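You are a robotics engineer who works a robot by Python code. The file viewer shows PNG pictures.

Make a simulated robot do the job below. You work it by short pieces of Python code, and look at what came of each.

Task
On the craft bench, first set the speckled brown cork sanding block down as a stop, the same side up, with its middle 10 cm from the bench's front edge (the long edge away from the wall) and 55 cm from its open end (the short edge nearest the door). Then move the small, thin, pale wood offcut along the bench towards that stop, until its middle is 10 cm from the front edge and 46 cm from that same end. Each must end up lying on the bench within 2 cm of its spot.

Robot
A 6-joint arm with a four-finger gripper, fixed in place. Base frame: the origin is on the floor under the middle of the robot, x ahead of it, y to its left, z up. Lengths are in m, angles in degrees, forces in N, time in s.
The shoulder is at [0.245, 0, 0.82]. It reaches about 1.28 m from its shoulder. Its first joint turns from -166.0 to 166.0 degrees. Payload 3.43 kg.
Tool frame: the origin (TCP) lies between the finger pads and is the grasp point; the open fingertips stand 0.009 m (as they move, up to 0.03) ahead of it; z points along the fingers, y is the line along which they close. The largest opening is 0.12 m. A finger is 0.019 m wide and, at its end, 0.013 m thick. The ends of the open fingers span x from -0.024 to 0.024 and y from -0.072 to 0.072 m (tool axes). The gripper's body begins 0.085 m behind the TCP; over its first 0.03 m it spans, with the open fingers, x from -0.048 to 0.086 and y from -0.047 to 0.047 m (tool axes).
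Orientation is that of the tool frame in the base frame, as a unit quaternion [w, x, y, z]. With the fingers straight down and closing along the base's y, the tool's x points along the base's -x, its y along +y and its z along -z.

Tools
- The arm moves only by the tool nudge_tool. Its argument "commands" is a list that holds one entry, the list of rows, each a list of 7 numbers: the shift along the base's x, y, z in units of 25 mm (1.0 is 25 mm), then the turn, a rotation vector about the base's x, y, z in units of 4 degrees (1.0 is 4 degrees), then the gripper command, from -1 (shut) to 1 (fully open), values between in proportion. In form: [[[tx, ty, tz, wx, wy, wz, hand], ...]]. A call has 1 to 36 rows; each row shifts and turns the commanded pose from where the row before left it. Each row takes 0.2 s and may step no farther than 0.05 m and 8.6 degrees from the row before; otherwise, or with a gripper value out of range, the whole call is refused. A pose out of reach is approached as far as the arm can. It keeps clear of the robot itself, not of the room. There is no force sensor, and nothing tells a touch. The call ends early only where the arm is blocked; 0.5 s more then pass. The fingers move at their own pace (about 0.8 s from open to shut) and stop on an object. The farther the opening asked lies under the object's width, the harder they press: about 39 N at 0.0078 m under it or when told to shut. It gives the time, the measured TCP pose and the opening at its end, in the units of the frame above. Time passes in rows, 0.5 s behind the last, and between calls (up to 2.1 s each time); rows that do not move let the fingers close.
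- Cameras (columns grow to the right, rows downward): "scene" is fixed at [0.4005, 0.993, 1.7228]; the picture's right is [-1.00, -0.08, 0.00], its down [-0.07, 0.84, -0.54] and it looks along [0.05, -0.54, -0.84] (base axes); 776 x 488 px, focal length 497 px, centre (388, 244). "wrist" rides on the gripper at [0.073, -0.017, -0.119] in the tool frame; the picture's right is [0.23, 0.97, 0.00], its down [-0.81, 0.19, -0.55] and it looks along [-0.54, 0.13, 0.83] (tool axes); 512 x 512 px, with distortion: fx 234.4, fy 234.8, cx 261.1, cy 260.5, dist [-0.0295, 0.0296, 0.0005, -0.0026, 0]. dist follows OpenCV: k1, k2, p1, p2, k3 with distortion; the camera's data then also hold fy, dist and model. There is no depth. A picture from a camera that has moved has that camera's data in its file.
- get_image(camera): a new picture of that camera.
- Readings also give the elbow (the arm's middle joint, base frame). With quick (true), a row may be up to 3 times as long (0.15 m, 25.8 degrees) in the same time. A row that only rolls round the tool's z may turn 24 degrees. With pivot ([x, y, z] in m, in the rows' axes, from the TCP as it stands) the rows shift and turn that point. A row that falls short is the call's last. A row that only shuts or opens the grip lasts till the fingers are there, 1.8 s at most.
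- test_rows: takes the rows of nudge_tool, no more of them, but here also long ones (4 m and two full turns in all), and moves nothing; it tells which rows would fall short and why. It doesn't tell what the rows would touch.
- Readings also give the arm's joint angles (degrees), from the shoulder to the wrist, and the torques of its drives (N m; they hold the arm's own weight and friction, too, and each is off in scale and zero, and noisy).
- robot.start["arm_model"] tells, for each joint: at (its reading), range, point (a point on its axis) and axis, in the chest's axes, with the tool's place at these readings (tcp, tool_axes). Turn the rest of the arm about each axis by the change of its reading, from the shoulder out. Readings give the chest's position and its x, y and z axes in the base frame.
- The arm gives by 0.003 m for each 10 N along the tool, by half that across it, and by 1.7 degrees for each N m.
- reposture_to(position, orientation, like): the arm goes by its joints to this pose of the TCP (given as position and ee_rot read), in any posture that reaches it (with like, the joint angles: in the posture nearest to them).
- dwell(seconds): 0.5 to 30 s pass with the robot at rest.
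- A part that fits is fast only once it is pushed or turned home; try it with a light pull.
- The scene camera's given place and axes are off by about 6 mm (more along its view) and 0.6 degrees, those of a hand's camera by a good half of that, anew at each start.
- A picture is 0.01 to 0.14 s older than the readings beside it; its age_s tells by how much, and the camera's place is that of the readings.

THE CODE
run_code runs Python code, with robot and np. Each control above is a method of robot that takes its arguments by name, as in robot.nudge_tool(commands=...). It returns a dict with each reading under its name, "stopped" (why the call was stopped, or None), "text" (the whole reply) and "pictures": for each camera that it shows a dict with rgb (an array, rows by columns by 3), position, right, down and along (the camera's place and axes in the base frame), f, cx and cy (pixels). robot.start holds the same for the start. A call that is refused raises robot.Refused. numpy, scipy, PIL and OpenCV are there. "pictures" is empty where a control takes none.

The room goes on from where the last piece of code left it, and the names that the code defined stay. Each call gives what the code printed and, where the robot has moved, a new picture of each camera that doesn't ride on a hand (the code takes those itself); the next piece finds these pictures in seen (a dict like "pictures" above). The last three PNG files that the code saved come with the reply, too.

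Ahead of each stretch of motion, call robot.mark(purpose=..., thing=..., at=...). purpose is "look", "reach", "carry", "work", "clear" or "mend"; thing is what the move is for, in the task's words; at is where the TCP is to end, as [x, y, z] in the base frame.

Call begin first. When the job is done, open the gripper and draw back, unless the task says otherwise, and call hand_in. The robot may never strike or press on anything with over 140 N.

Request:
begin()

```text
The code runs in /workdir/runs/start0.
clock: 0.0
position: [0.1642, 0.4345, 1.1325]
ee_rot: [-0.001, 0.0, 1.0, 0.001]
gripper_width: 0.1195
joint angles: [-102.8, -10.6, 0.0, 81.3, -0.7, 90.1, 102.8]
joint torques: [-0.69, -11.2, 0.61, -18.92, -0.29, 0.14, 0.08]
elbow: [0.2628, -0.089, 1.3114]
chest position: [0.2567, -0.0013, 0.8166]
chest axes: [[0.9999, 0.0, -0.0132], [0.0, 1.0, 0.0], [0.0132, 0.0, 0.9999]]
at 0 s; pictures: scene
```

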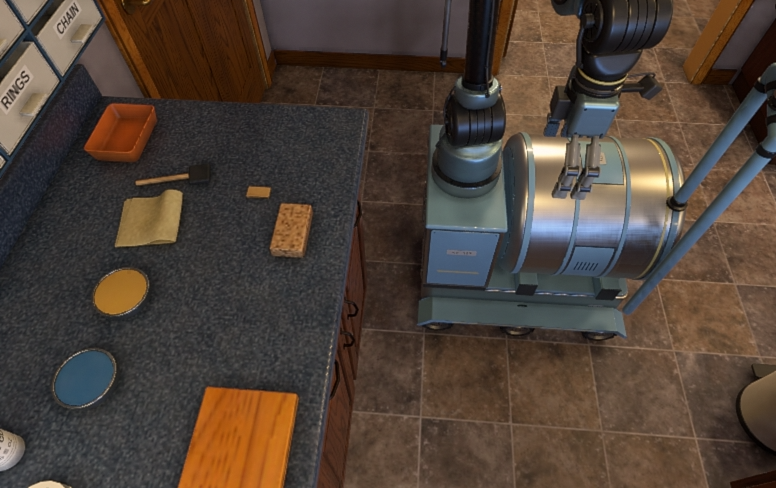

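```python
import numpy as np, cv2
from PIL import Image
print(robot.start.keys())
for k,v in robot.start.items():
    if k!='pictures': print(k, v)
p=robot.start['pictures']['scene']
print({k:v for k,v in p.items() if k!='rgb'})
im=Image.fromarray(p['rgb']); im.resize((1552,976),Image.LANCZOS).save('s0.png')
im.crop((200,80,400,300)).resize((1200,1320),Image.BICUBIC).save('s0c.png')
w=robot.get_image(camera='wrist')
print(w.keys())
pw=w['pictures']['wrist']
print({k:v for k,v in pw.items() if k!='rgb'})
Image.fromarray(pw['rgb']).resize((1024,1024),Image.BICUBIC).save('w0.png')
```

```text
dict_keys(['stopped', 'text', 'clock', 'position', 'ee_rot', 'gripper_width', 'joint angles', 'joint torques', 'elbow', 'chest position', 'chest axes', 'pictures', 'arm_model'])
stopped None
text clock: 0.0
position: [0.1642, 0.4345, 1.1325]
ee_rot: [-0.001, 0.0, 1.0, 0.001]
gripper_width: 0.1195
joint angles: [-102.8, -10.6, 0.0, 81.3, -0.7, 90.1, 102.8]
joint torques: [-0.69, -11.2, 0.61, -18.92, -0.29, 0.14, 0.08]
elbow: [0.2628, -0.089, 1.3114]
chest position: [0.2567, -0.0013, 0.8166]
chest axes: [[0.9999, 0.0, -0.0132], [0.0, 1.0, 0.0], [0.0132, 0.0, 0.9999]]
clock 0.0
position [0.1642, 0.4345, 1.1325]
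ee_rot [-0.001, 0.0, 1.0, 0.001]
gripper_width 0.1195
joint angles [-102.8, -10.6, 0.0, 81.3, -0.7, 90.1, 102.8]
joint torques [-0.69, -11.2, 0.61, -18.92, -0.29, 0.14, 0.08]
elbow [0.2628, -0.089, 1.3114]
chest position [0.2567, -0.0013, 0.8166]
chest axes [[0.9999, 0.0, -0.0132], [0.0, 1.0, 0.0], [0.0132, 0.0, 0.9999]]
arm_model {'at': [-102.76, -10.65, 0.0, 81.27, -0.69, 90.08, 102.76], 'range': [[-164.0, 164.0], [-52.0, 84.0], [0.0, 0.0], [28.0, 167.0], [-164.0, 164.0], [-115.0, 115.0], [-172.0, 172.0]], 'point': [[-0.0087, 0.0, -0.1566], [-0.0108, 0.0, 0.0034], [-0.0067, -0.027, 0.1503], [0.003, -0.0898, 0.4932], [-0.0943, 0.3361, 0.559], [-0.1164, 0.4336, 0.5587], [-0.1147, 0.4337, 0.4938]], 'axis': [[0.0132, 0.0, -0.9999], [0.0, 0.0, 0.0], [0.0, 0.0, 0.0], [0.0, 0.0, 0.0], [-0.2208, 0.9753, -0.0029], [-0.975, -0.2208, -0.0249], [0.0252, 0.0014, -0.9997]], 'slides': [False, False, False, False, False, False, False], 'tcp': [-0.1102, 0.4339, 0.3158], 'tool_axes': [[-0.9997, 0.0, -0.0252], [0.0, 1.0, 0.0014], [0.0252, 0.0014, -0.9997]]}
{'position': array([0.4005, 0.993 , 1.7228]), 'right': array([-0.9965, -0.0834,  0.    ]), 'down': array([-0.07  ,  0.8364, -0.5437]), 'along': array([ 0.0453, -0.5418, -0.8393]), 'f': 496.7, 'cx': 388.0, 'cy': 244.0, 'age_s': 0.112}
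dict_keys(['stopped', 'text', 'taken', 'pictures'])
{'position': array([0.0913, 0.4162, 1.2527]), 'right': array([-0.2309,  0.9729,  0.0027]), 'down': array([0.8106, 0.1908, 0.5536]), 'along': array([ 0.5382,  0.1301, -0.8328]), 'f': 234.4, 'cx': 261.1, 'cy': 260.5, 'fy': 234.8, 'dist': array([-0.0295,  0.0296,  0.0005, -0.0026,  0.    ]), 'model': 'radial', 'age_s': 0.126}
at 0 s; pictures: s0.png, s0c.png, w0.png
```

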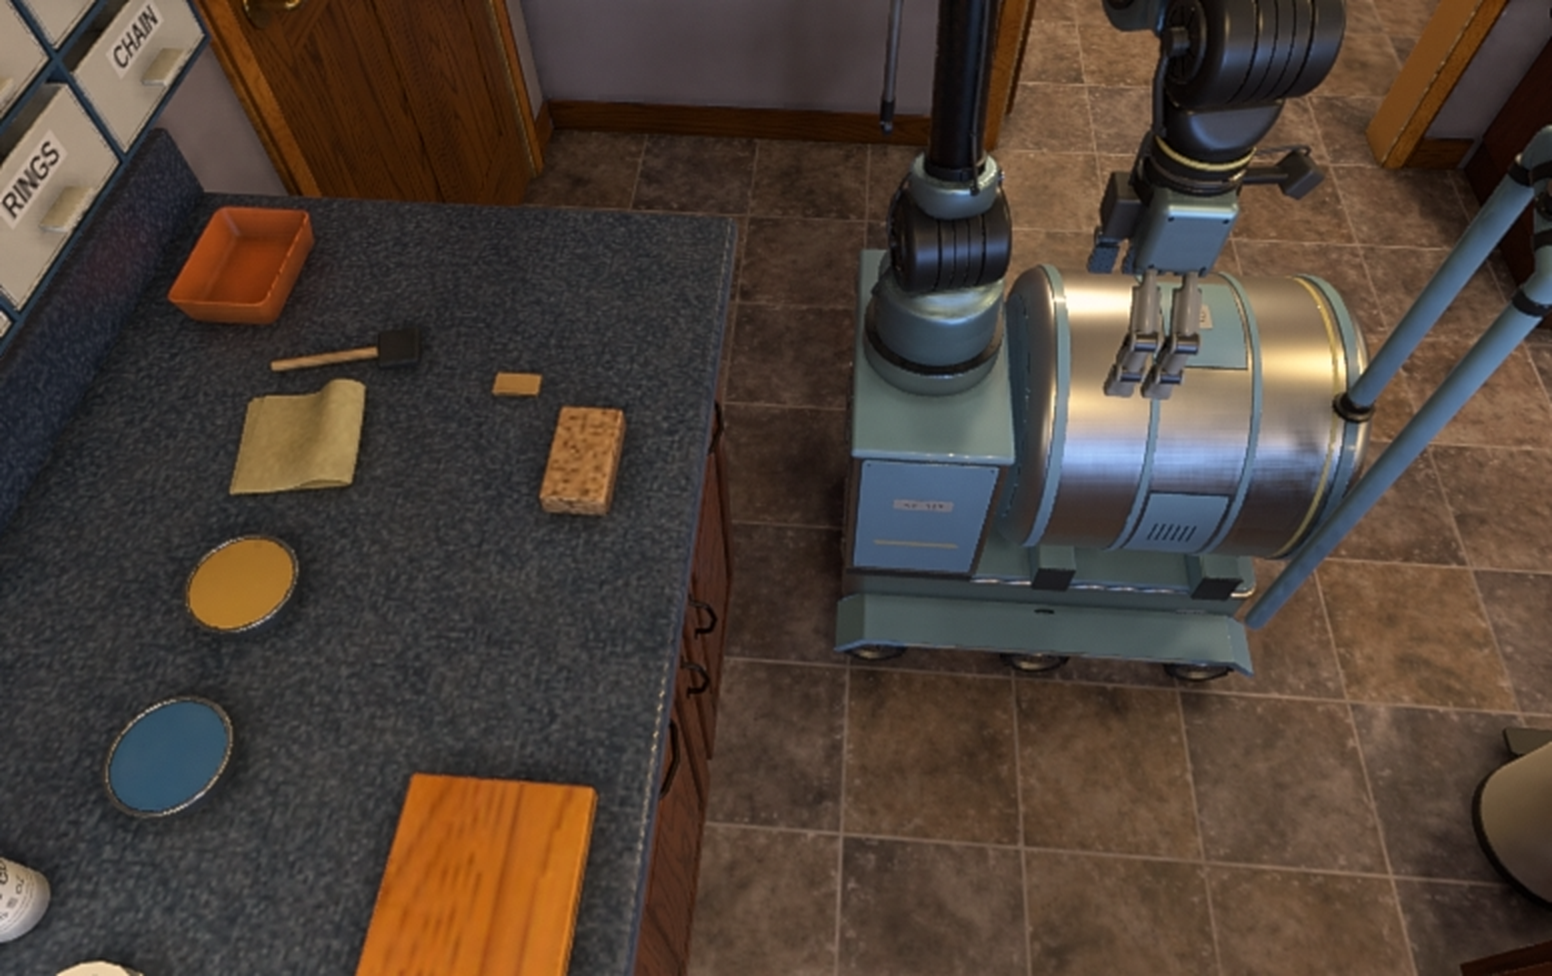

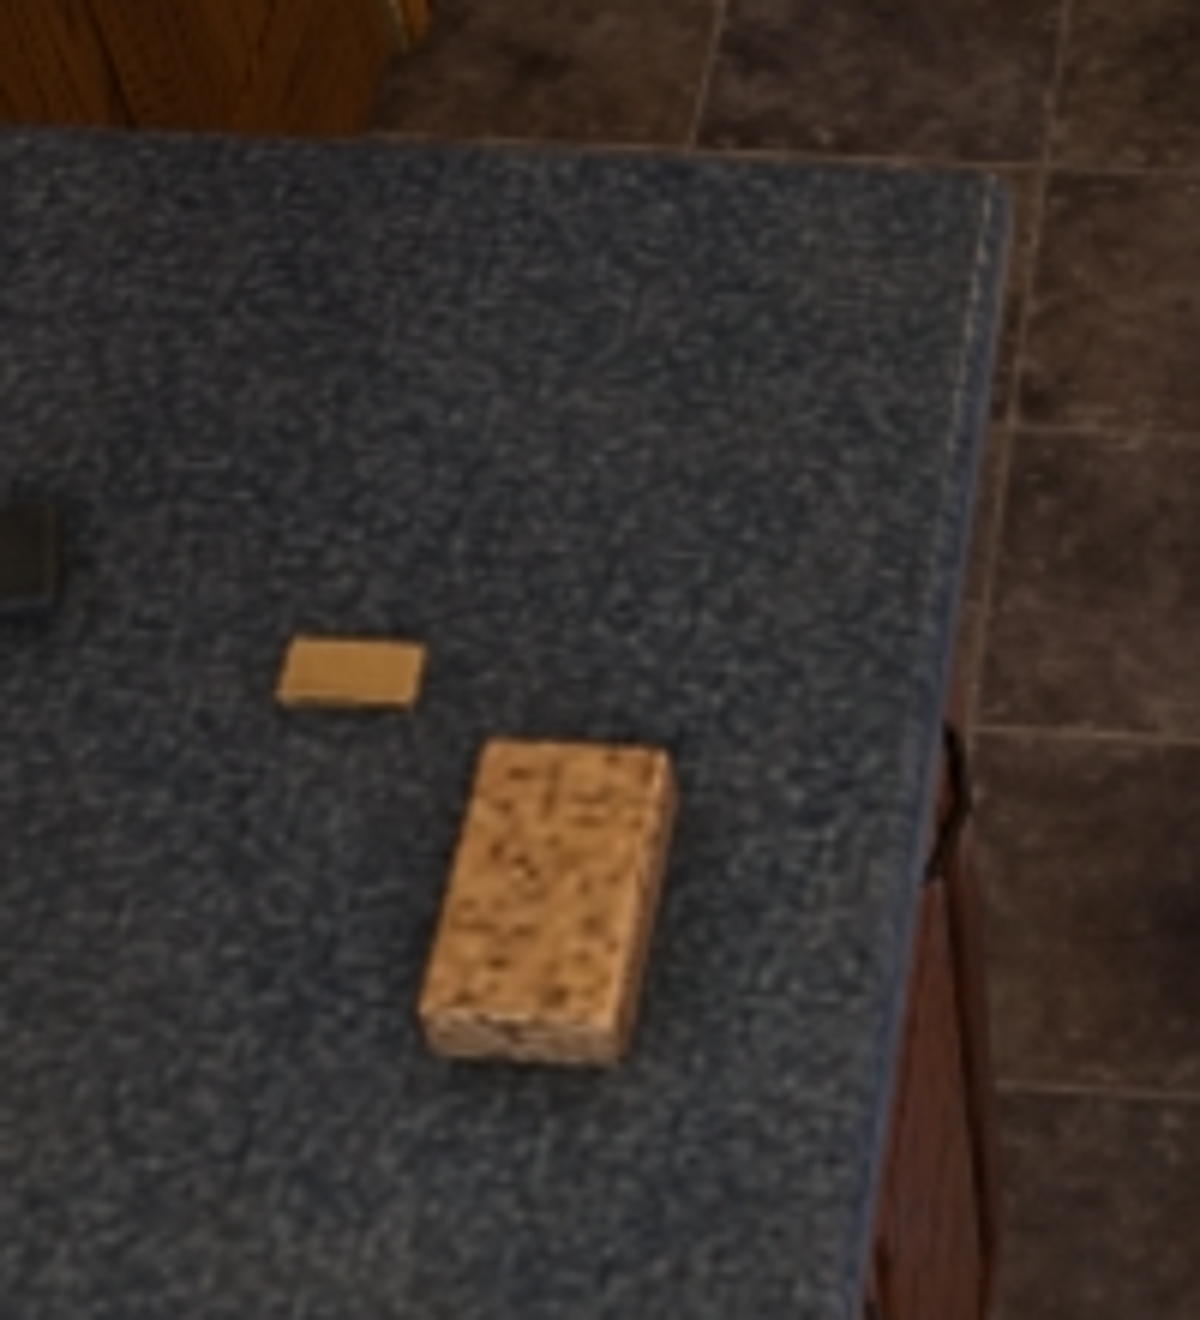

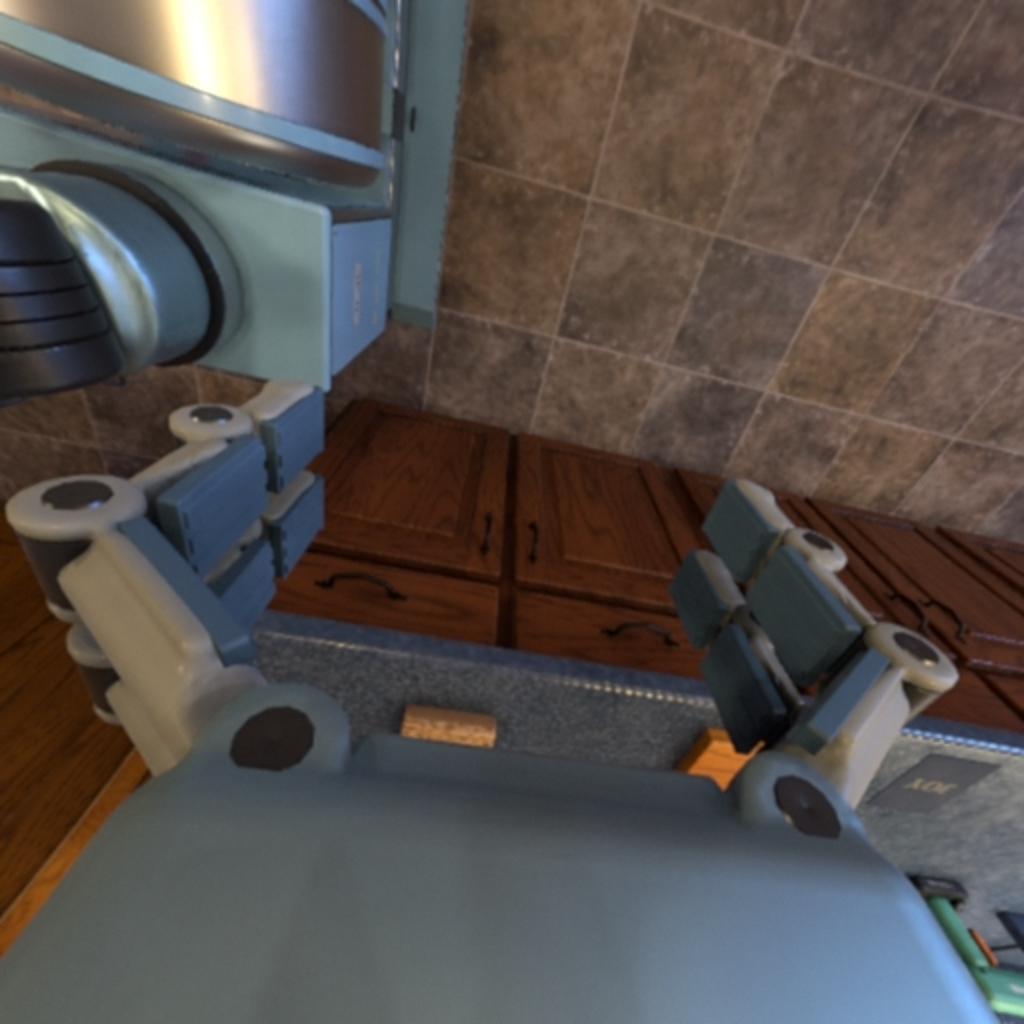

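```python
from scipy.spatial.transform import Rotation as R
def ray(p,u,v):
    if 'dist' in p:
        K=np.array([[p['f'],0,p['cx']],[0,p['fy'],p['cy']],[0,0,1.]])
        x,y=cv2.undistortPoints(np.array([[[u,v]]],float),K,np.array(p['dist'])).ravel()
    else:
        x=(u-p['cx'])/p['f']; y=(v-p['cy'])/p['f']
    d=p['right']*x+p['down']*y+p['along']; return d/np.linalg.norm(d)
def onz(p,u,v,z):
    d=ray(p,u,v); t=(z-p['position'][2])/d[2]; return p['position']+t*d
def proj(p,P):
    P=np.atleast_2d(P)-p['position']
    X=np.stack([P@p['right'],P@p['down'],P@p['along']],-1)
    x=X[:,0]/X[:,2]; y=X[:,1]/X[:,2]
    if 'dist' in p:
        k1,k2,p1,p2,k3=p['dist']; r2=x*x+y*y; c=1+k1*r2+k2*r2**2+k3*r2**3
        x,y=x*c+2*p1*x*y+p2*(r2+2*x*x), y*c+p1*(r2+2*y*y)+2*p2*x*y
        return np.stack([x*p['f']+p['cx'],y*p['fy']+p['cy']],-1)
    return np.stack([x*p['f']+p['cx'],y*p['f']+p['cy']],-1)
def tri(obs):
    A=np.zeros((3,3));b=np.zeros(3)
    for p,u,v in obs:
        d=ray(p,u,v);M=np.eye(3)-np.outer(d,d);A+=M;b+=M@p['position']
    X=np.linalg.solve(A,b)
    return X,[np.round(proj(p,X)[0]-[u,v],1) for p,u,v in obs]
def crop(p,box,s,name):
    im=Image.fromarray(p['rgb']).crop(box); im.resize((im.width*s,im.height*s),Image.BICUBIC).save(name)
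S0=p; W0=pw
crop(W0,(120,290,400,400),5,'w0c.png')
def sc(u,v): return (200+u/6-.5,80+v/6-.5)
for z in (0.85,0.88,0.9,0.92):
    print(z,[np.round(onz(S0,*sc(*c),z)[:2],3) for c in [(487,742),(668,750),(615,1025),(420,1012),(1010,175),(0,130),(860,1315),(352,672)]])
```

```text
0.85 [array([0.693, 0.342]), array([0.626, 0.34 ]), array([0.624, 0.46 ]), array([0.693, 0.46 ]), array([0.533, 0.025]), array([0.967, 0.034]), array([0.525, 0.564]), array([0.75 , 0.314])]
0.88 [array([0.683, 0.365]), array([0.618, 0.363]), array([0.617, 0.478]), array([0.683, 0.479]), array([0.528, 0.059]), array([0.948, 0.067]), array([0.521, 0.579]), array([0.738, 0.337])]
0.9 [array([0.676, 0.379]), array([0.613, 0.378]), array([0.611, 0.491]), array([0.676, 0.491]), array([0.525, 0.081]), array([0.935, 0.089]), array([0.518, 0.588]), array([0.73 , 0.353])]
0.92 [array([0.67 , 0.394]), array([0.608, 0.393]), array([0.606, 0.503]), array([0.669, 0.503]), array([0.522, 0.103]), array([0.922, 0.111]), array([0.515, 0.598]), array([0.722, 0.368])]
at 0 s; pictures: w0c.png
```

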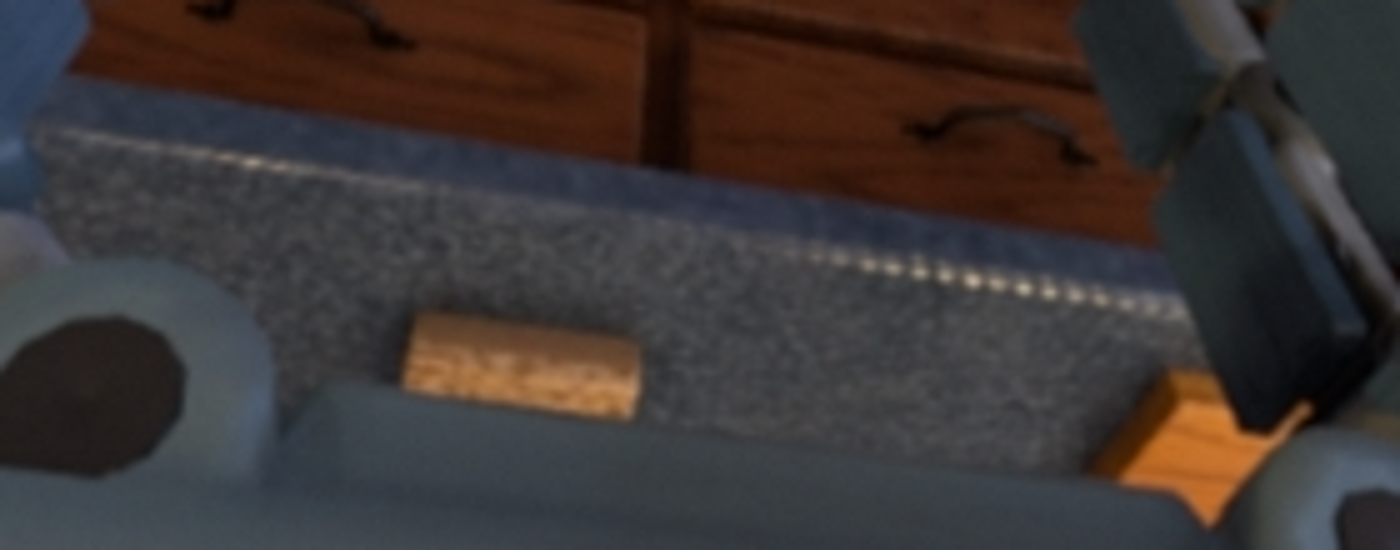

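```python
def wc(u,v): return (120+u/5-.5,290+v/5-.5)
for a,b in [((668,750),(408,352)),((615,1025),(640,378)),((680,800),(418,312)),((622,1066),(638,342))]:
    print(tri([(S0,*sc(*a)),(W0,*wc(*b))]))
print(tri([(S0,297.5,393.5),(W0,*wc(1178,403))]))
for z in (0.84,0.85,0.86,0.87,0.88,0.9):
    print(z,[np.round(onz(W0,*wc(*c),z)[:2],3) for c in [(60,132),(280,165),(900,268),(1150,302)]],[np.round(onz(S0,*sc(*c),z)[:2],3) for c in [(988,200),(960,400)]],np.round(onz(S0,331,362,z),3))
crop(S0,(260,280,400,488),6,'s0d.png')
```

```text
(array([0.60694303, 0.39559716, 0.92469988]), [array([-0. , -0.2]), array([ 0.2, -0.1])])
(array([0.60513325, 0.50549672, 0.9238655 ]), [array([0.1, 0.1]), array([-0.1,  0.1])])
(array([0.60615818, 0.39733053, 0.90206103]), [array([-0.4, -1.1]), array([ 0.9, -0.7])])
(array([0.60692538, 0.50540233, 0.90193911]), [array([-0.3, -0.8]), array([ 0.5, -0.4])])
(array([0.56637776, 0.77208621, 0.92248034]), [array([-0.8, -1.1]), array([ 0.7, -0.6])])
0.84 [array([0.595, 0.203]), array([0.594, 0.311]), array([0.601, 0.648]), array([0.598, 0.798])] [array([0.542, 0.03 ]), array([0.541, 0.147])] [0.531 0.689 0.84 ]
0.85 [array([0.583, 0.208]), array([0.582, 0.314]), array([0.589, 0.643]), array([0.586, 0.789])] [array([0.541, 0.041]), array([0.539, 0.156])] [0.529 0.692 0.85 ]
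0.86 [array([0.57 , 0.213]), array([0.57 , 0.316]), array([0.576, 0.637]), array([0.574, 0.78 ])] [array([0.539, 0.052]), array([0.538, 0.166])] [0.528 0.696 0.86 ]
0.87 [array([0.558, 0.218]), array([0.557, 0.319]), array([0.564, 0.631]), array([0.562, 0.771])] [array([0.537, 0.063]), array([0.536, 0.176])] [0.526 0.699 0.87 ]
0.88 [array([0.546, 0.223]), array([0.545, 0.321]), array([0.552, 0.626]), array([0.549, 0.761])] [array([0.536, 0.074]), array([0.534, 0.185])] [0.525 0.703 0.88 ]
0.9 [array([0.522, 0.234]), array([0.521, 0.326]), array([0.527, 0.614]), array([0.525, 0.743])] [array([0.532, 0.096]), array([0.531, 0.204])] [0.522 0.71  0.9  ]
at 0 s; pictures: s0d.png
```

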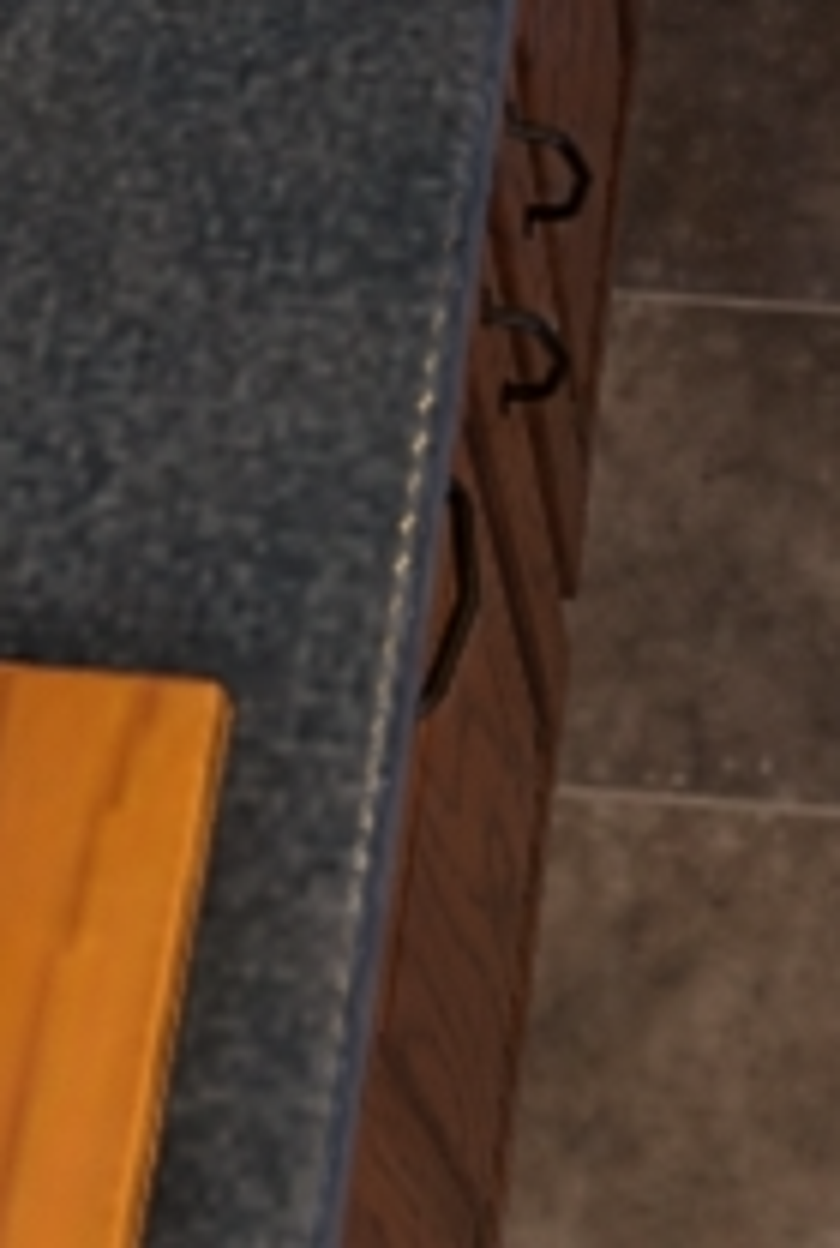

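```python
def q2R(q): return R.from_quat([q[1],q[2],q[3],q[0]])
def down(yaw): return R.from_euler('z',yaw,degrees=True)*R.from_quat([0,1,0,0])
cmd={'p':np.array(robot.start['position'],float),'R':q2R(robot.start['ee_rot']),'g':1.0}
def g_of(w): return float(np.clip(w/0.12*2-1,-1,1))
def ease(n,a=0.3):
    t=np.linspace(0,1,2001); v=np.minimum(1,np.minimum(t,1-t)/a); v=0.5-0.5*np.cos(np.pi*v)
    s=np.cumsum(v); s=(s-s[0])/(s[-1]-s[0]); return np.interp(np.arange(1,n+1)/n,t,s)
def bez(pts,s):
    pts=np.array(pts,float); T=np.linspace(0,1,400); 
    def f(t):
        P=pts.copy()
        while len(P)>1: P=P[:-1]*(1-t)+P[1:]*t
        return P[0]
    C=np.array([f(t) for t in T]); L=np.r_[0,np.cumsum(np.linalg.norm(np.diff(C,axis=0),axis=1))]
    if L[-1]<1e-9: return np.repeat(pts[:1],len(s),0)
    return np.stack([np.interp(s*L[-1],L,C[:,i]) for i in range(3)],-1)
def plan(pts,n,Rt=None,g=None,gspan=(0,1),a=0.3,st=None):
    st=st or cmd
    s=ease(n,a); P=bez([st['p']]+list(pts),s)
    Rt=Rt or st['R']; g=st['g'] if g is None else g
    rv=(Rt*st['R'].inv()).as_rotvec(degrees=True)
    rows=[];pp=st['p'];s0=0
    for i in range(n):
        f=np.clip(((i+1)/n-gspan[0])/(gspan[1]-gspan[0]),0,1)
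        rows.append([float(x) for x in [*((P[i]-pp)/0.025),*(rv*(s[i]-s0)/4),st['g']+(g-st['g'])*f]]); pp=P[i]; s0=s[i]
    return rows,{'p':P[-1].copy(),'R':Rt,'g':g}
log=[]
def go(rows,end):
    r=robot.nudge_tool(commands=[rows]); cmd.update(end); log.append(r)
    print(r['text']); print('err mm',np.round((np.array(r['position'])-cmd['p'])*1000,1),'deg',np.round((q2R(r['ee_rot'])*cmd['R'].inv()).as_rotvec(degrees=True),2))
    return r
def wrist(name=None,s=2):
    pw=robot.get_image(camera='wrist')['pictures']['wrist']
    if name: Image.fromarray(pw['rgb']).resize((512*s,512*s),Image.BICUBIC).save(name)
    return pw
rows,end=plan([[0.45,0.445,1.1325],[0.60,0.45,1.12],[0.632,0.45,1.075]],16,down(-90))
A=np.array(rows); print(np.linalg.norm(A[:,:3],axis=1).max()*25,np.linalg.norm(A[:,3:6],axis=1).max()*4)
print(robot.test_rows(commands=[rows])['text'])
```

```text
42.757896836347065 8.035724517083024
every row is in reach
at 0 s; pictures: scene
```

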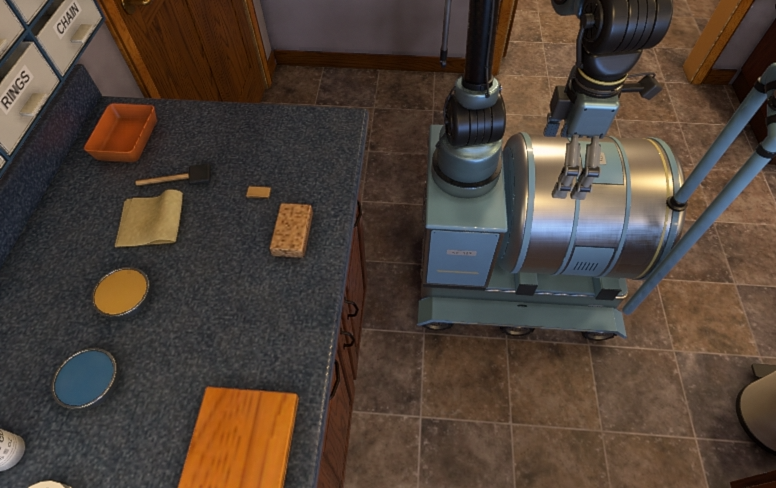

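```python
R0=q2R(robot.start['ee_rot']); P0=np.array(robot.start['position'])
camT={'position':R0.inv().apply(W0['position']-P0),**{k:R0.inv().apply(W0[k]) for k in ('right','down','along')}}
def camat(P,Rr):
    c=dict(W0); c['position']=P+Rr.apply(camT['position'])
    for k in ('right','down','along'): c[k]=Rr.apply(camT[k])
    return c
print(proj(camat(end['p'],end['R']),[[0.523,0.083,0.9],[0.65,0.085,0.9],[0.8,0.085,0.9],[0.73,0.355,0.9],[0.637,0.45,0.925]]))
robot.mark(purpose='reach',thing='speckled brown cork sanding block',at=[0.637,0.45,0.928])
r=go(rows,end)
W1=wrist('w1.png'); r1=r
```

```text
[[166.70661883 347.422903  ]
 [229.22298512 355.6662562 ]
 [297.71267776 365.13069848]
 [310.3498986  256.9393381 ]
 [265.81812657 184.972942  ]]
clock: 4.3
position: [0.6305, 0.4493, 1.0759]
ee_rot: [-0.002, 0.706, 0.708, -0.002]
gripper_width: 0.1195
joint angles: [-50.6, 4.5, 0.0, 88.8, -0.4, 89.7, 140.6]
joint torques: [-1.28, -20.85, 0.9, -19.81, -0.19, 0.17, 0.12]
elbow: [0.2723, 0.0329, 1.3174]
joints allow a turn about the tool's z of: [30.0, -310.0]
chest position: [0.2564, -0.0013, 0.8166]
chest axes: [[0.9999, 0.0, -0.0133], [0.0, 1.0, 0.0], [0.0133, 0.0, 0.9999]]
err mm [-1.5 -0.7  0.9] deg [-0.    0.32  0.16]
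at 4 s; pictures: scene, w1.png
```

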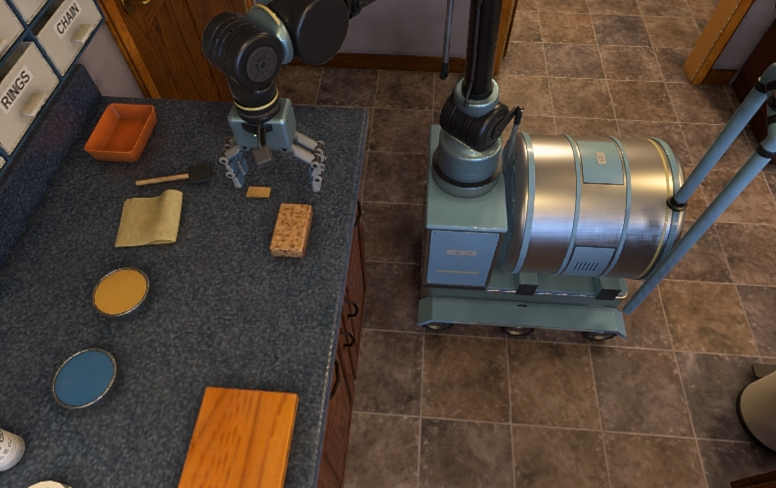

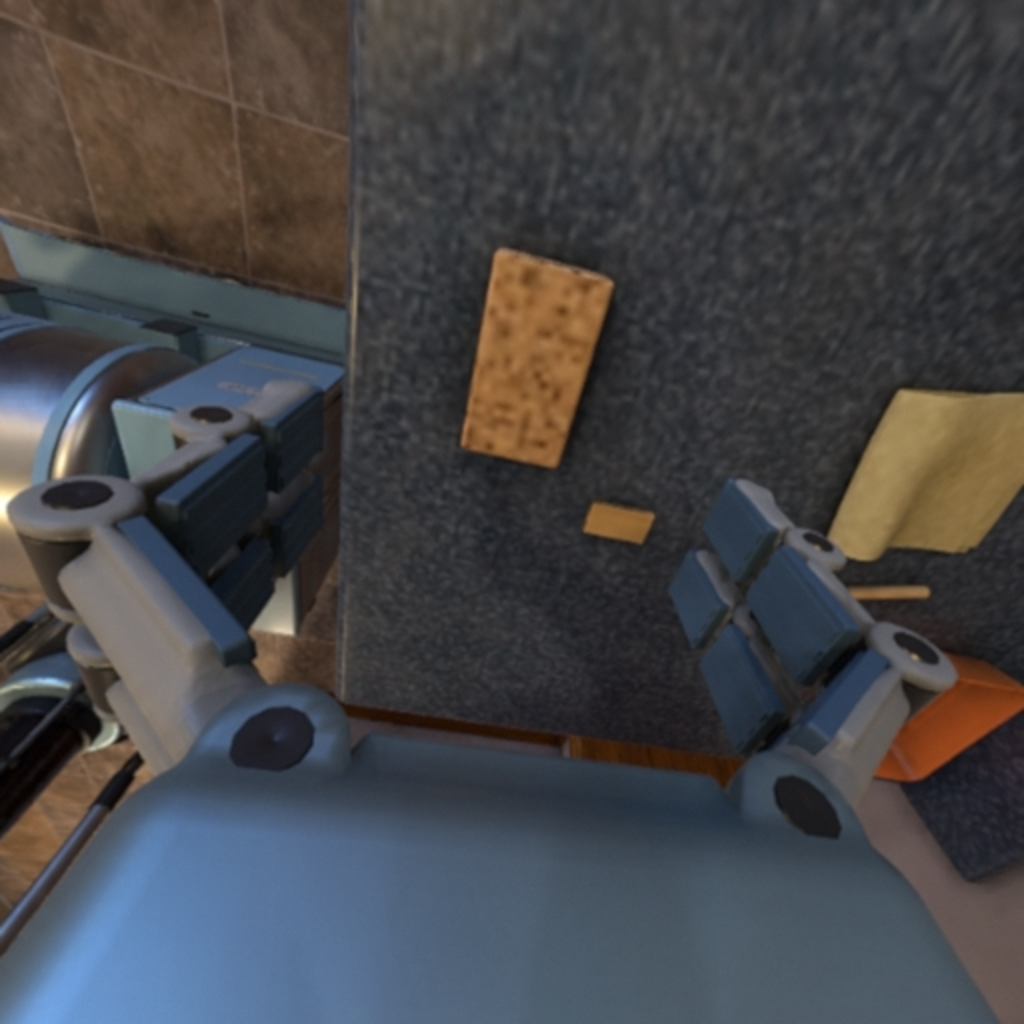

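```python
crop(W1,(215,110,345,285),7,'w1a.png')
crop(W1,(150,300,390,400),6,'w1b.png')
def rect(p,z,x0,x1,y0,y1,res=0.0005):
    xs=np.arange(x0,x1,res); ys=np.arange(y1,y0,-res)
    X,Y=np.meshgrid(xs,ys); uv=proj(p,np.stack([X.ravel(),Y.ravel(),np.full(X.size,z)],-1)).astype(np.float32)
    return cv2.remap(p['rgb'],uv[:,0].reshape(X.shape),uv[:,1].reshape(X.shape),cv2.INTER_CUBIC)
a=rect(W1,0.9,0.48,0.88,0.03,0.7,0.0007); b=rect(S0,0.9,0.48,0.88,0.03,0.7,0.0007)
Image.fromarray(np.hstack([a,b])).save('r.png')
```

```text
at 4 s; pictures: w1a.png, w1b.png, r.png
```

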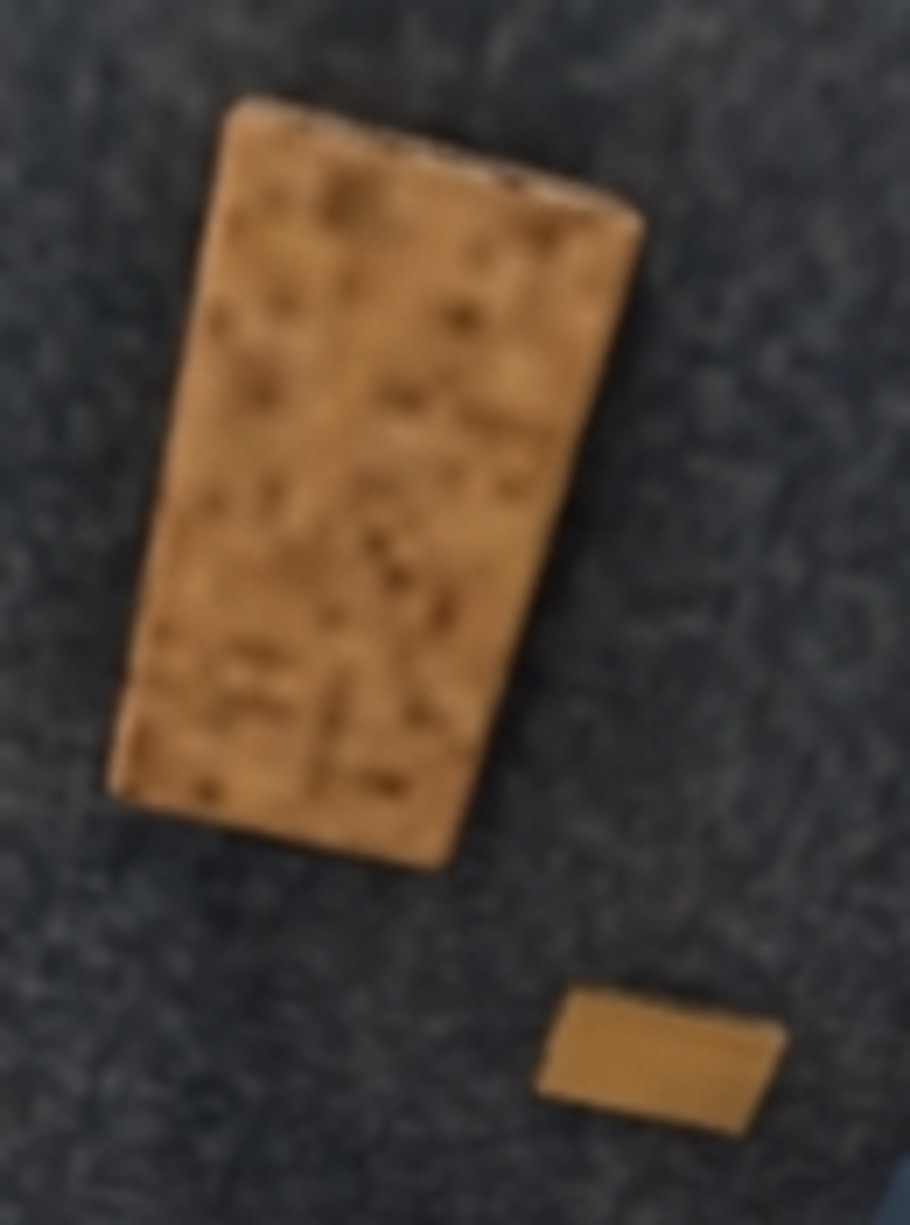

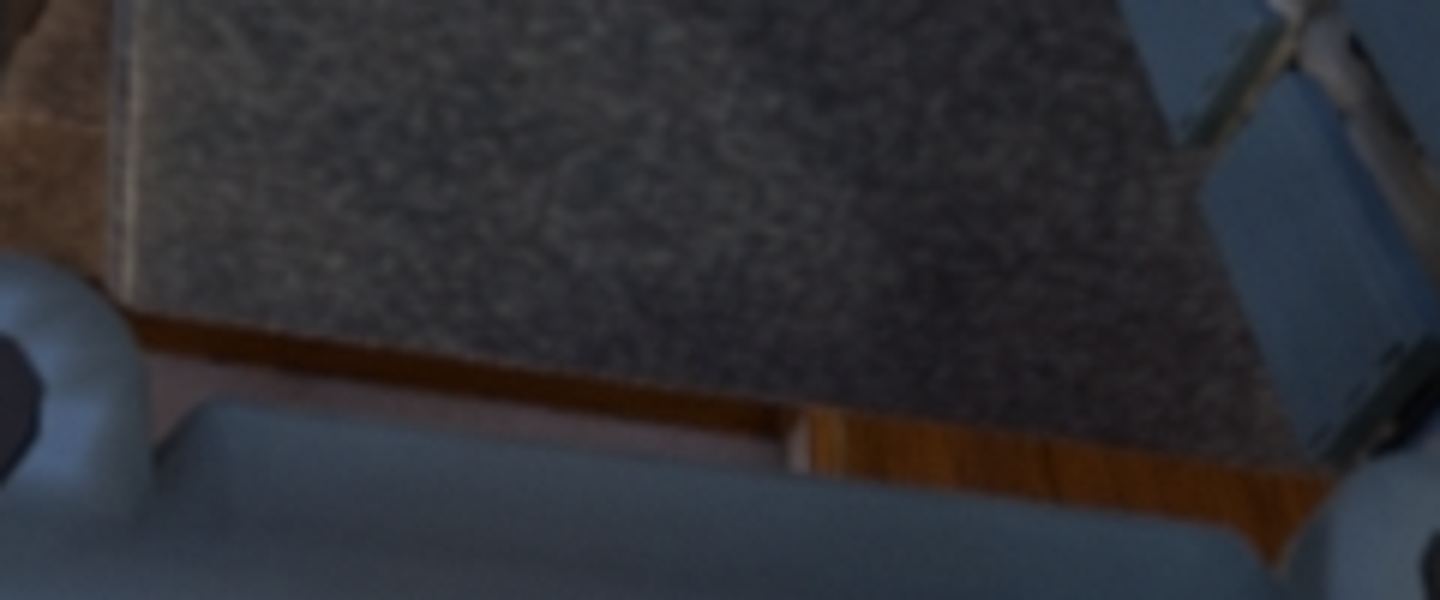

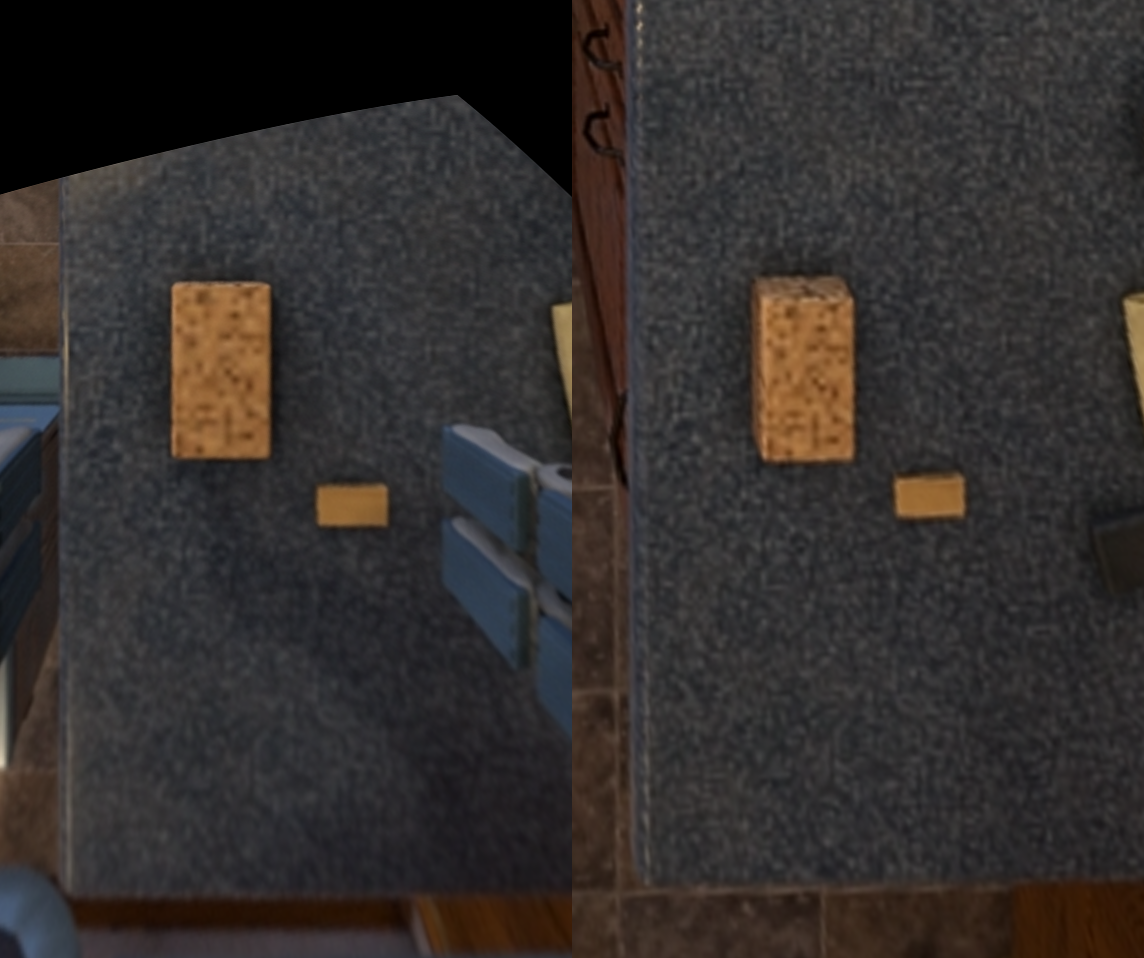

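```python
def a1(u,v): return (215+u/7-.5,110+v/7-.5)
def b1(u,v): return (150+u/6-.5,300+v/6-.5)
cw=[(230,98),(648,222),(447,873),(105,795)]
cs=[(615,1025),(420,1012),(485,740),(668,748)]
for a,b in zip(cw,cs): print(tri([(W1,*a1(*a)),(S0,*sc(*b))]))
print('w0-w1',tri([(W1,*a1(230,98)),(W0,*wc(640,378))]),tri([(W1,*a1(105,795)),(W0,*wc(408,352))]))
ow=[(568,988),(790,1030),(743,1137),(533,1090)]
os_=[(415,703),(277,698),(292,638),(427,644)]
for a,b in zip(ow,os_): print(tri([(W1,*a1(*a)),(S0,*sc(*b))]))
for z in (0.92,0.925,0.93):
    C=np.array([onz(W1,*a1(*a),z) for a in cw]); print(z,np.round(C[:,:2],4).tolist(),C.mean(0))
for z in (0.9,0.905):
    C=np.array([onz(W1,*a1(*a),z) for a in ow]); print(z,np.round(C[:,:2],4).tolist(),C.mean(0))
for z in (0.895,0.9,0.905):
    print(z,[np.round(onz(W1,*b1(*a),z)[:2],4) for a in [(140,309),(500,362),(830,404),(1300,472),(108,200),(110,10)]],[np.round(onz(W1,u,v,z)[:2],4) for u,v in [(174,50),(173,150)]])
```

```text
(array([0.60309745, 0.50445859, 0.92466751]), [array([ 2.3, -0.7]), array([ 1.2, -0.5])])
(array([0.66753574, 0.50231938, 0.91907748]), [array([1.9, 0. ]), array([ 1.1, -0.1])])
(array([0.66917171, 0.38842572, 0.91538996]), [array([ 2.4, -0.6]), array([ 1.6, -0.6])])
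(array([0.60315419, 0.39836602, 0.93271206]), [array([ 2. , -1.6]), array([ 1.1, -1.1])])
w0-w1 (array([0.60094868, 0.50421077, 0.92643428]), [array([ 0. , -0.9]), array([-0.3,  0. ])]) (array([0.60091248, 0.39490267, 0.92931388]), [array([-0. , -0.6]), array([-0.3,  0.1])])
(array([0.70932374, 0.34985601, 0.88141046]), [array([1.6, 0. ]), array([ 1.2, -0.1])])
(array([0.76565134, 0.34404196, 0.87004474]), [array([0.4, 0.3]), array([0.4, 0.2])])
(array([0.77744514, 0.29674251, 0.84597837]), [array([0.3, 0.2]), array([0.3, 0.2])])
(array([0.71002834, 0.32288338, 0.88248158]), [array([ 1.9, -0.2]), array([ 1.4, -0.3])])
0.92 [[0.6008, 0.503], [0.6654, 0.5019], [0.6654, 0.389], [0.6007, 0.3897]] [0.63308202 0.44590318 0.92      ]
0.925 [[0.601, 0.5034], [0.6645, 0.5023], [0.6644, 0.3914], [0.6009, 0.3921]] [0.63270012 0.44726643 0.925     ]
0.93 [[0.6013, 0.5037], [0.6635, 0.5026], [0.6634, 0.3938], [0.6011, 0.3944]] [0.63231821 0.44862968 0.93      ]
0.9 [[0.7012, 0.3595], [0.7507, 0.3607], [0.7513, 0.3318], [0.7018, 0.3329]] [0.72623869 0.34620119 0.9       ]
0.905 [[0.6997, 0.3622], [0.7483, 0.3634], [0.7489, 0.335], [0.7003, 0.3361]] [0.72430217 0.34916351 0.905     ]
0.895 [array([0.531, 0.066]), array([0.657 , 0.0656]), array([0.7791, 0.0685]), array([0.9694, 0.0674]), array([0.5194, 0.1217]), array([0.5187, 0.2071])] [array([0.5194, 0.5443]), array([0.5202, 0.4546])]
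0.9 [array([0.5324, 0.0736]), array([0.6563, 0.0732]), array([0.7764, 0.0761]), array([0.9635, 0.0749]), array([0.5209, 0.1283]), array([0.5202, 0.2123])] [array([0.5209, 0.5439]), array([0.5218, 0.4557])]
0.905 [array([0.5337, 0.0812]), array([0.6555, 0.0808]), array([0.7736, 0.0836]), array([0.9575, 0.0825]), array([0.5225, 0.135 ]), array([0.5218, 0.2175])] [array([0.5225, 0.5435]), array([0.5233, 0.4568])]
at 4 s; pictures: none, as the robot has not moved
```

```python
rows,end=plan([[0.6335,0.4485,1.02],[0.6335,0.4485,0.936]],8,g=g_of(0.088),gspan=(0,0.6),a=0.4)
r2=go(rows,end)
W2=wrist('w2.png')
```

```text
clock: 6.3
position: [0.632, 0.4485, 0.9357]
ee_rot: [-0.002, 0.707, 0.707, -0.001]
gripper_width: 0.0876
joint angles: [-50.3, 6.9, 0.0, 106.7, -0.3, 89.7, 140.3]
joint torques: [-1.09, -22.25, 0.64, -18.92, -0.46, -0.03, 0.07]
elbow: [0.2824, 0.0451, 1.3132]
joints allow a turn about the tool's z of: [30.0, -310.0]
chest position: [0.2564, -0.0012, 0.8166]
chest axes: [[0.9999, 0.0, -0.0133], [0.0, 1.0, 0.0], [0.0133, 0.0, 0.9999]]
err mm [-1.5  0.  -0.3] deg [ 0.08  0.24 -0.  ]
at 6 s; pictures: scene, w2.png
```

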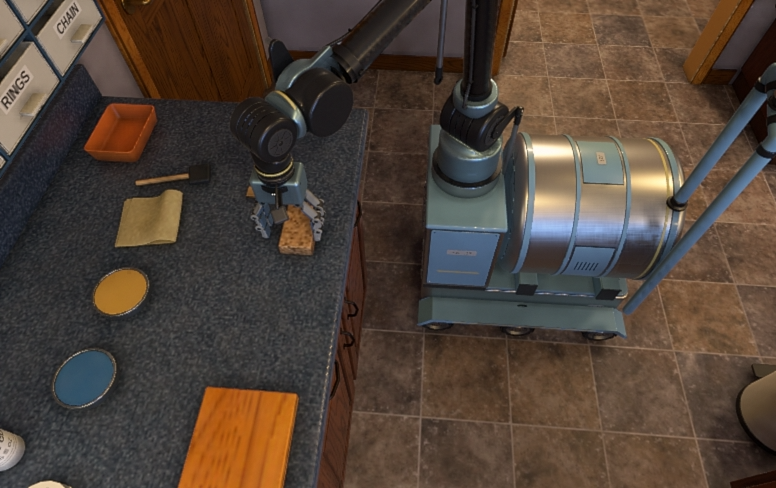

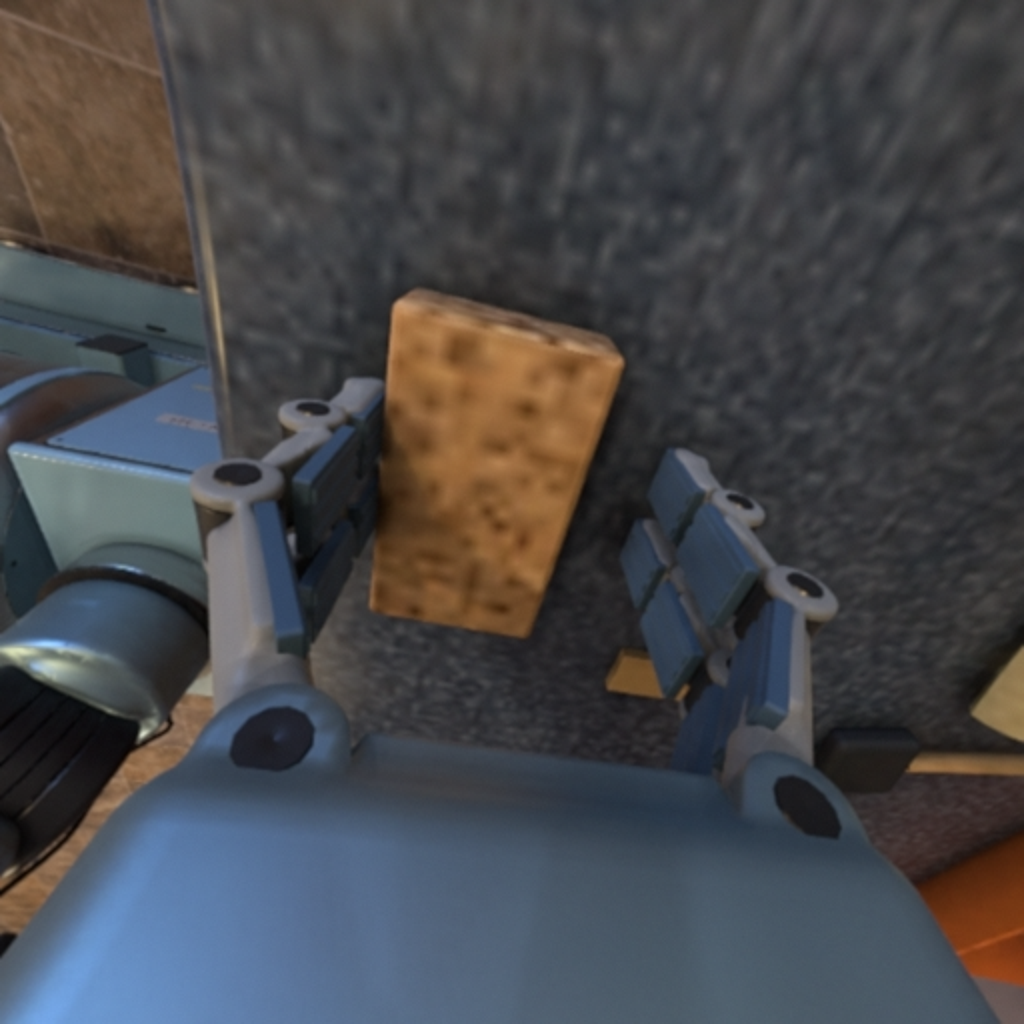

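```python
S2=seen['scene']
a=Image.fromarray(S0['rgb']).crop((230,150,350,280)).resize((720,780),Image.BICUBIC)
b=Image.fromarray(S2['rgb']).crop((230,150,350,280)).resize((720,780),Image.BICUBIC)
Image.fromarray(np.hstack([np.array(a),np.array(b)])).save('cmp.png')
a=rect(W1,0.926,0.5,0.8,0.28,0.58,0.0005); b=rect(W2,0.926,0.5,0.8,0.28,0.58,0.0005)
Image.fromarray(np.hstack([a,b])).save('r.png')
a=rect(W1,0.9,0.5,0.8,0.28,0.62,0.0005); b=rect(W2,0.9,0.5,0.8,0.28,0.62,0.0005)
Image.fromarray(np.hstack([a,b])).save('r2.png')
for u,v in [(393,301),(626,361),(528,638),(369,609)]: print(onz(W2,u/2-.5,v/2-.5,0.926))
print({k:v for k,v in W2.items() if k!='rgb'})
```

```text
[0.58538675 0.4952611  0.926     ]
[0.64863477 0.49504112 0.926     ]
[0.6482789  0.38360049 0.926     ]
[0.58546691 0.38455649 0.926     ]
{'position': array([0.6141, 0.5213, 1.0568]), 'right': array([ 0.9726,  0.2322, -0.0052]), 'down': array([ 0.1966, -0.811 ,  0.551 ]), 'along': array([ 0.1237, -0.5369, -0.8345]), 'f': 234.4, 'cx': 261.1, 'cy': 260.5, 'fy': 234.8, 'dist': array([-0.0295,  0.0296,  0.0005, -0.0026,  0.    ]), 'model': 'radial', 'age_s': 0.139}
at 6 s; pictures: cmp.png, r.png, r2.png
```

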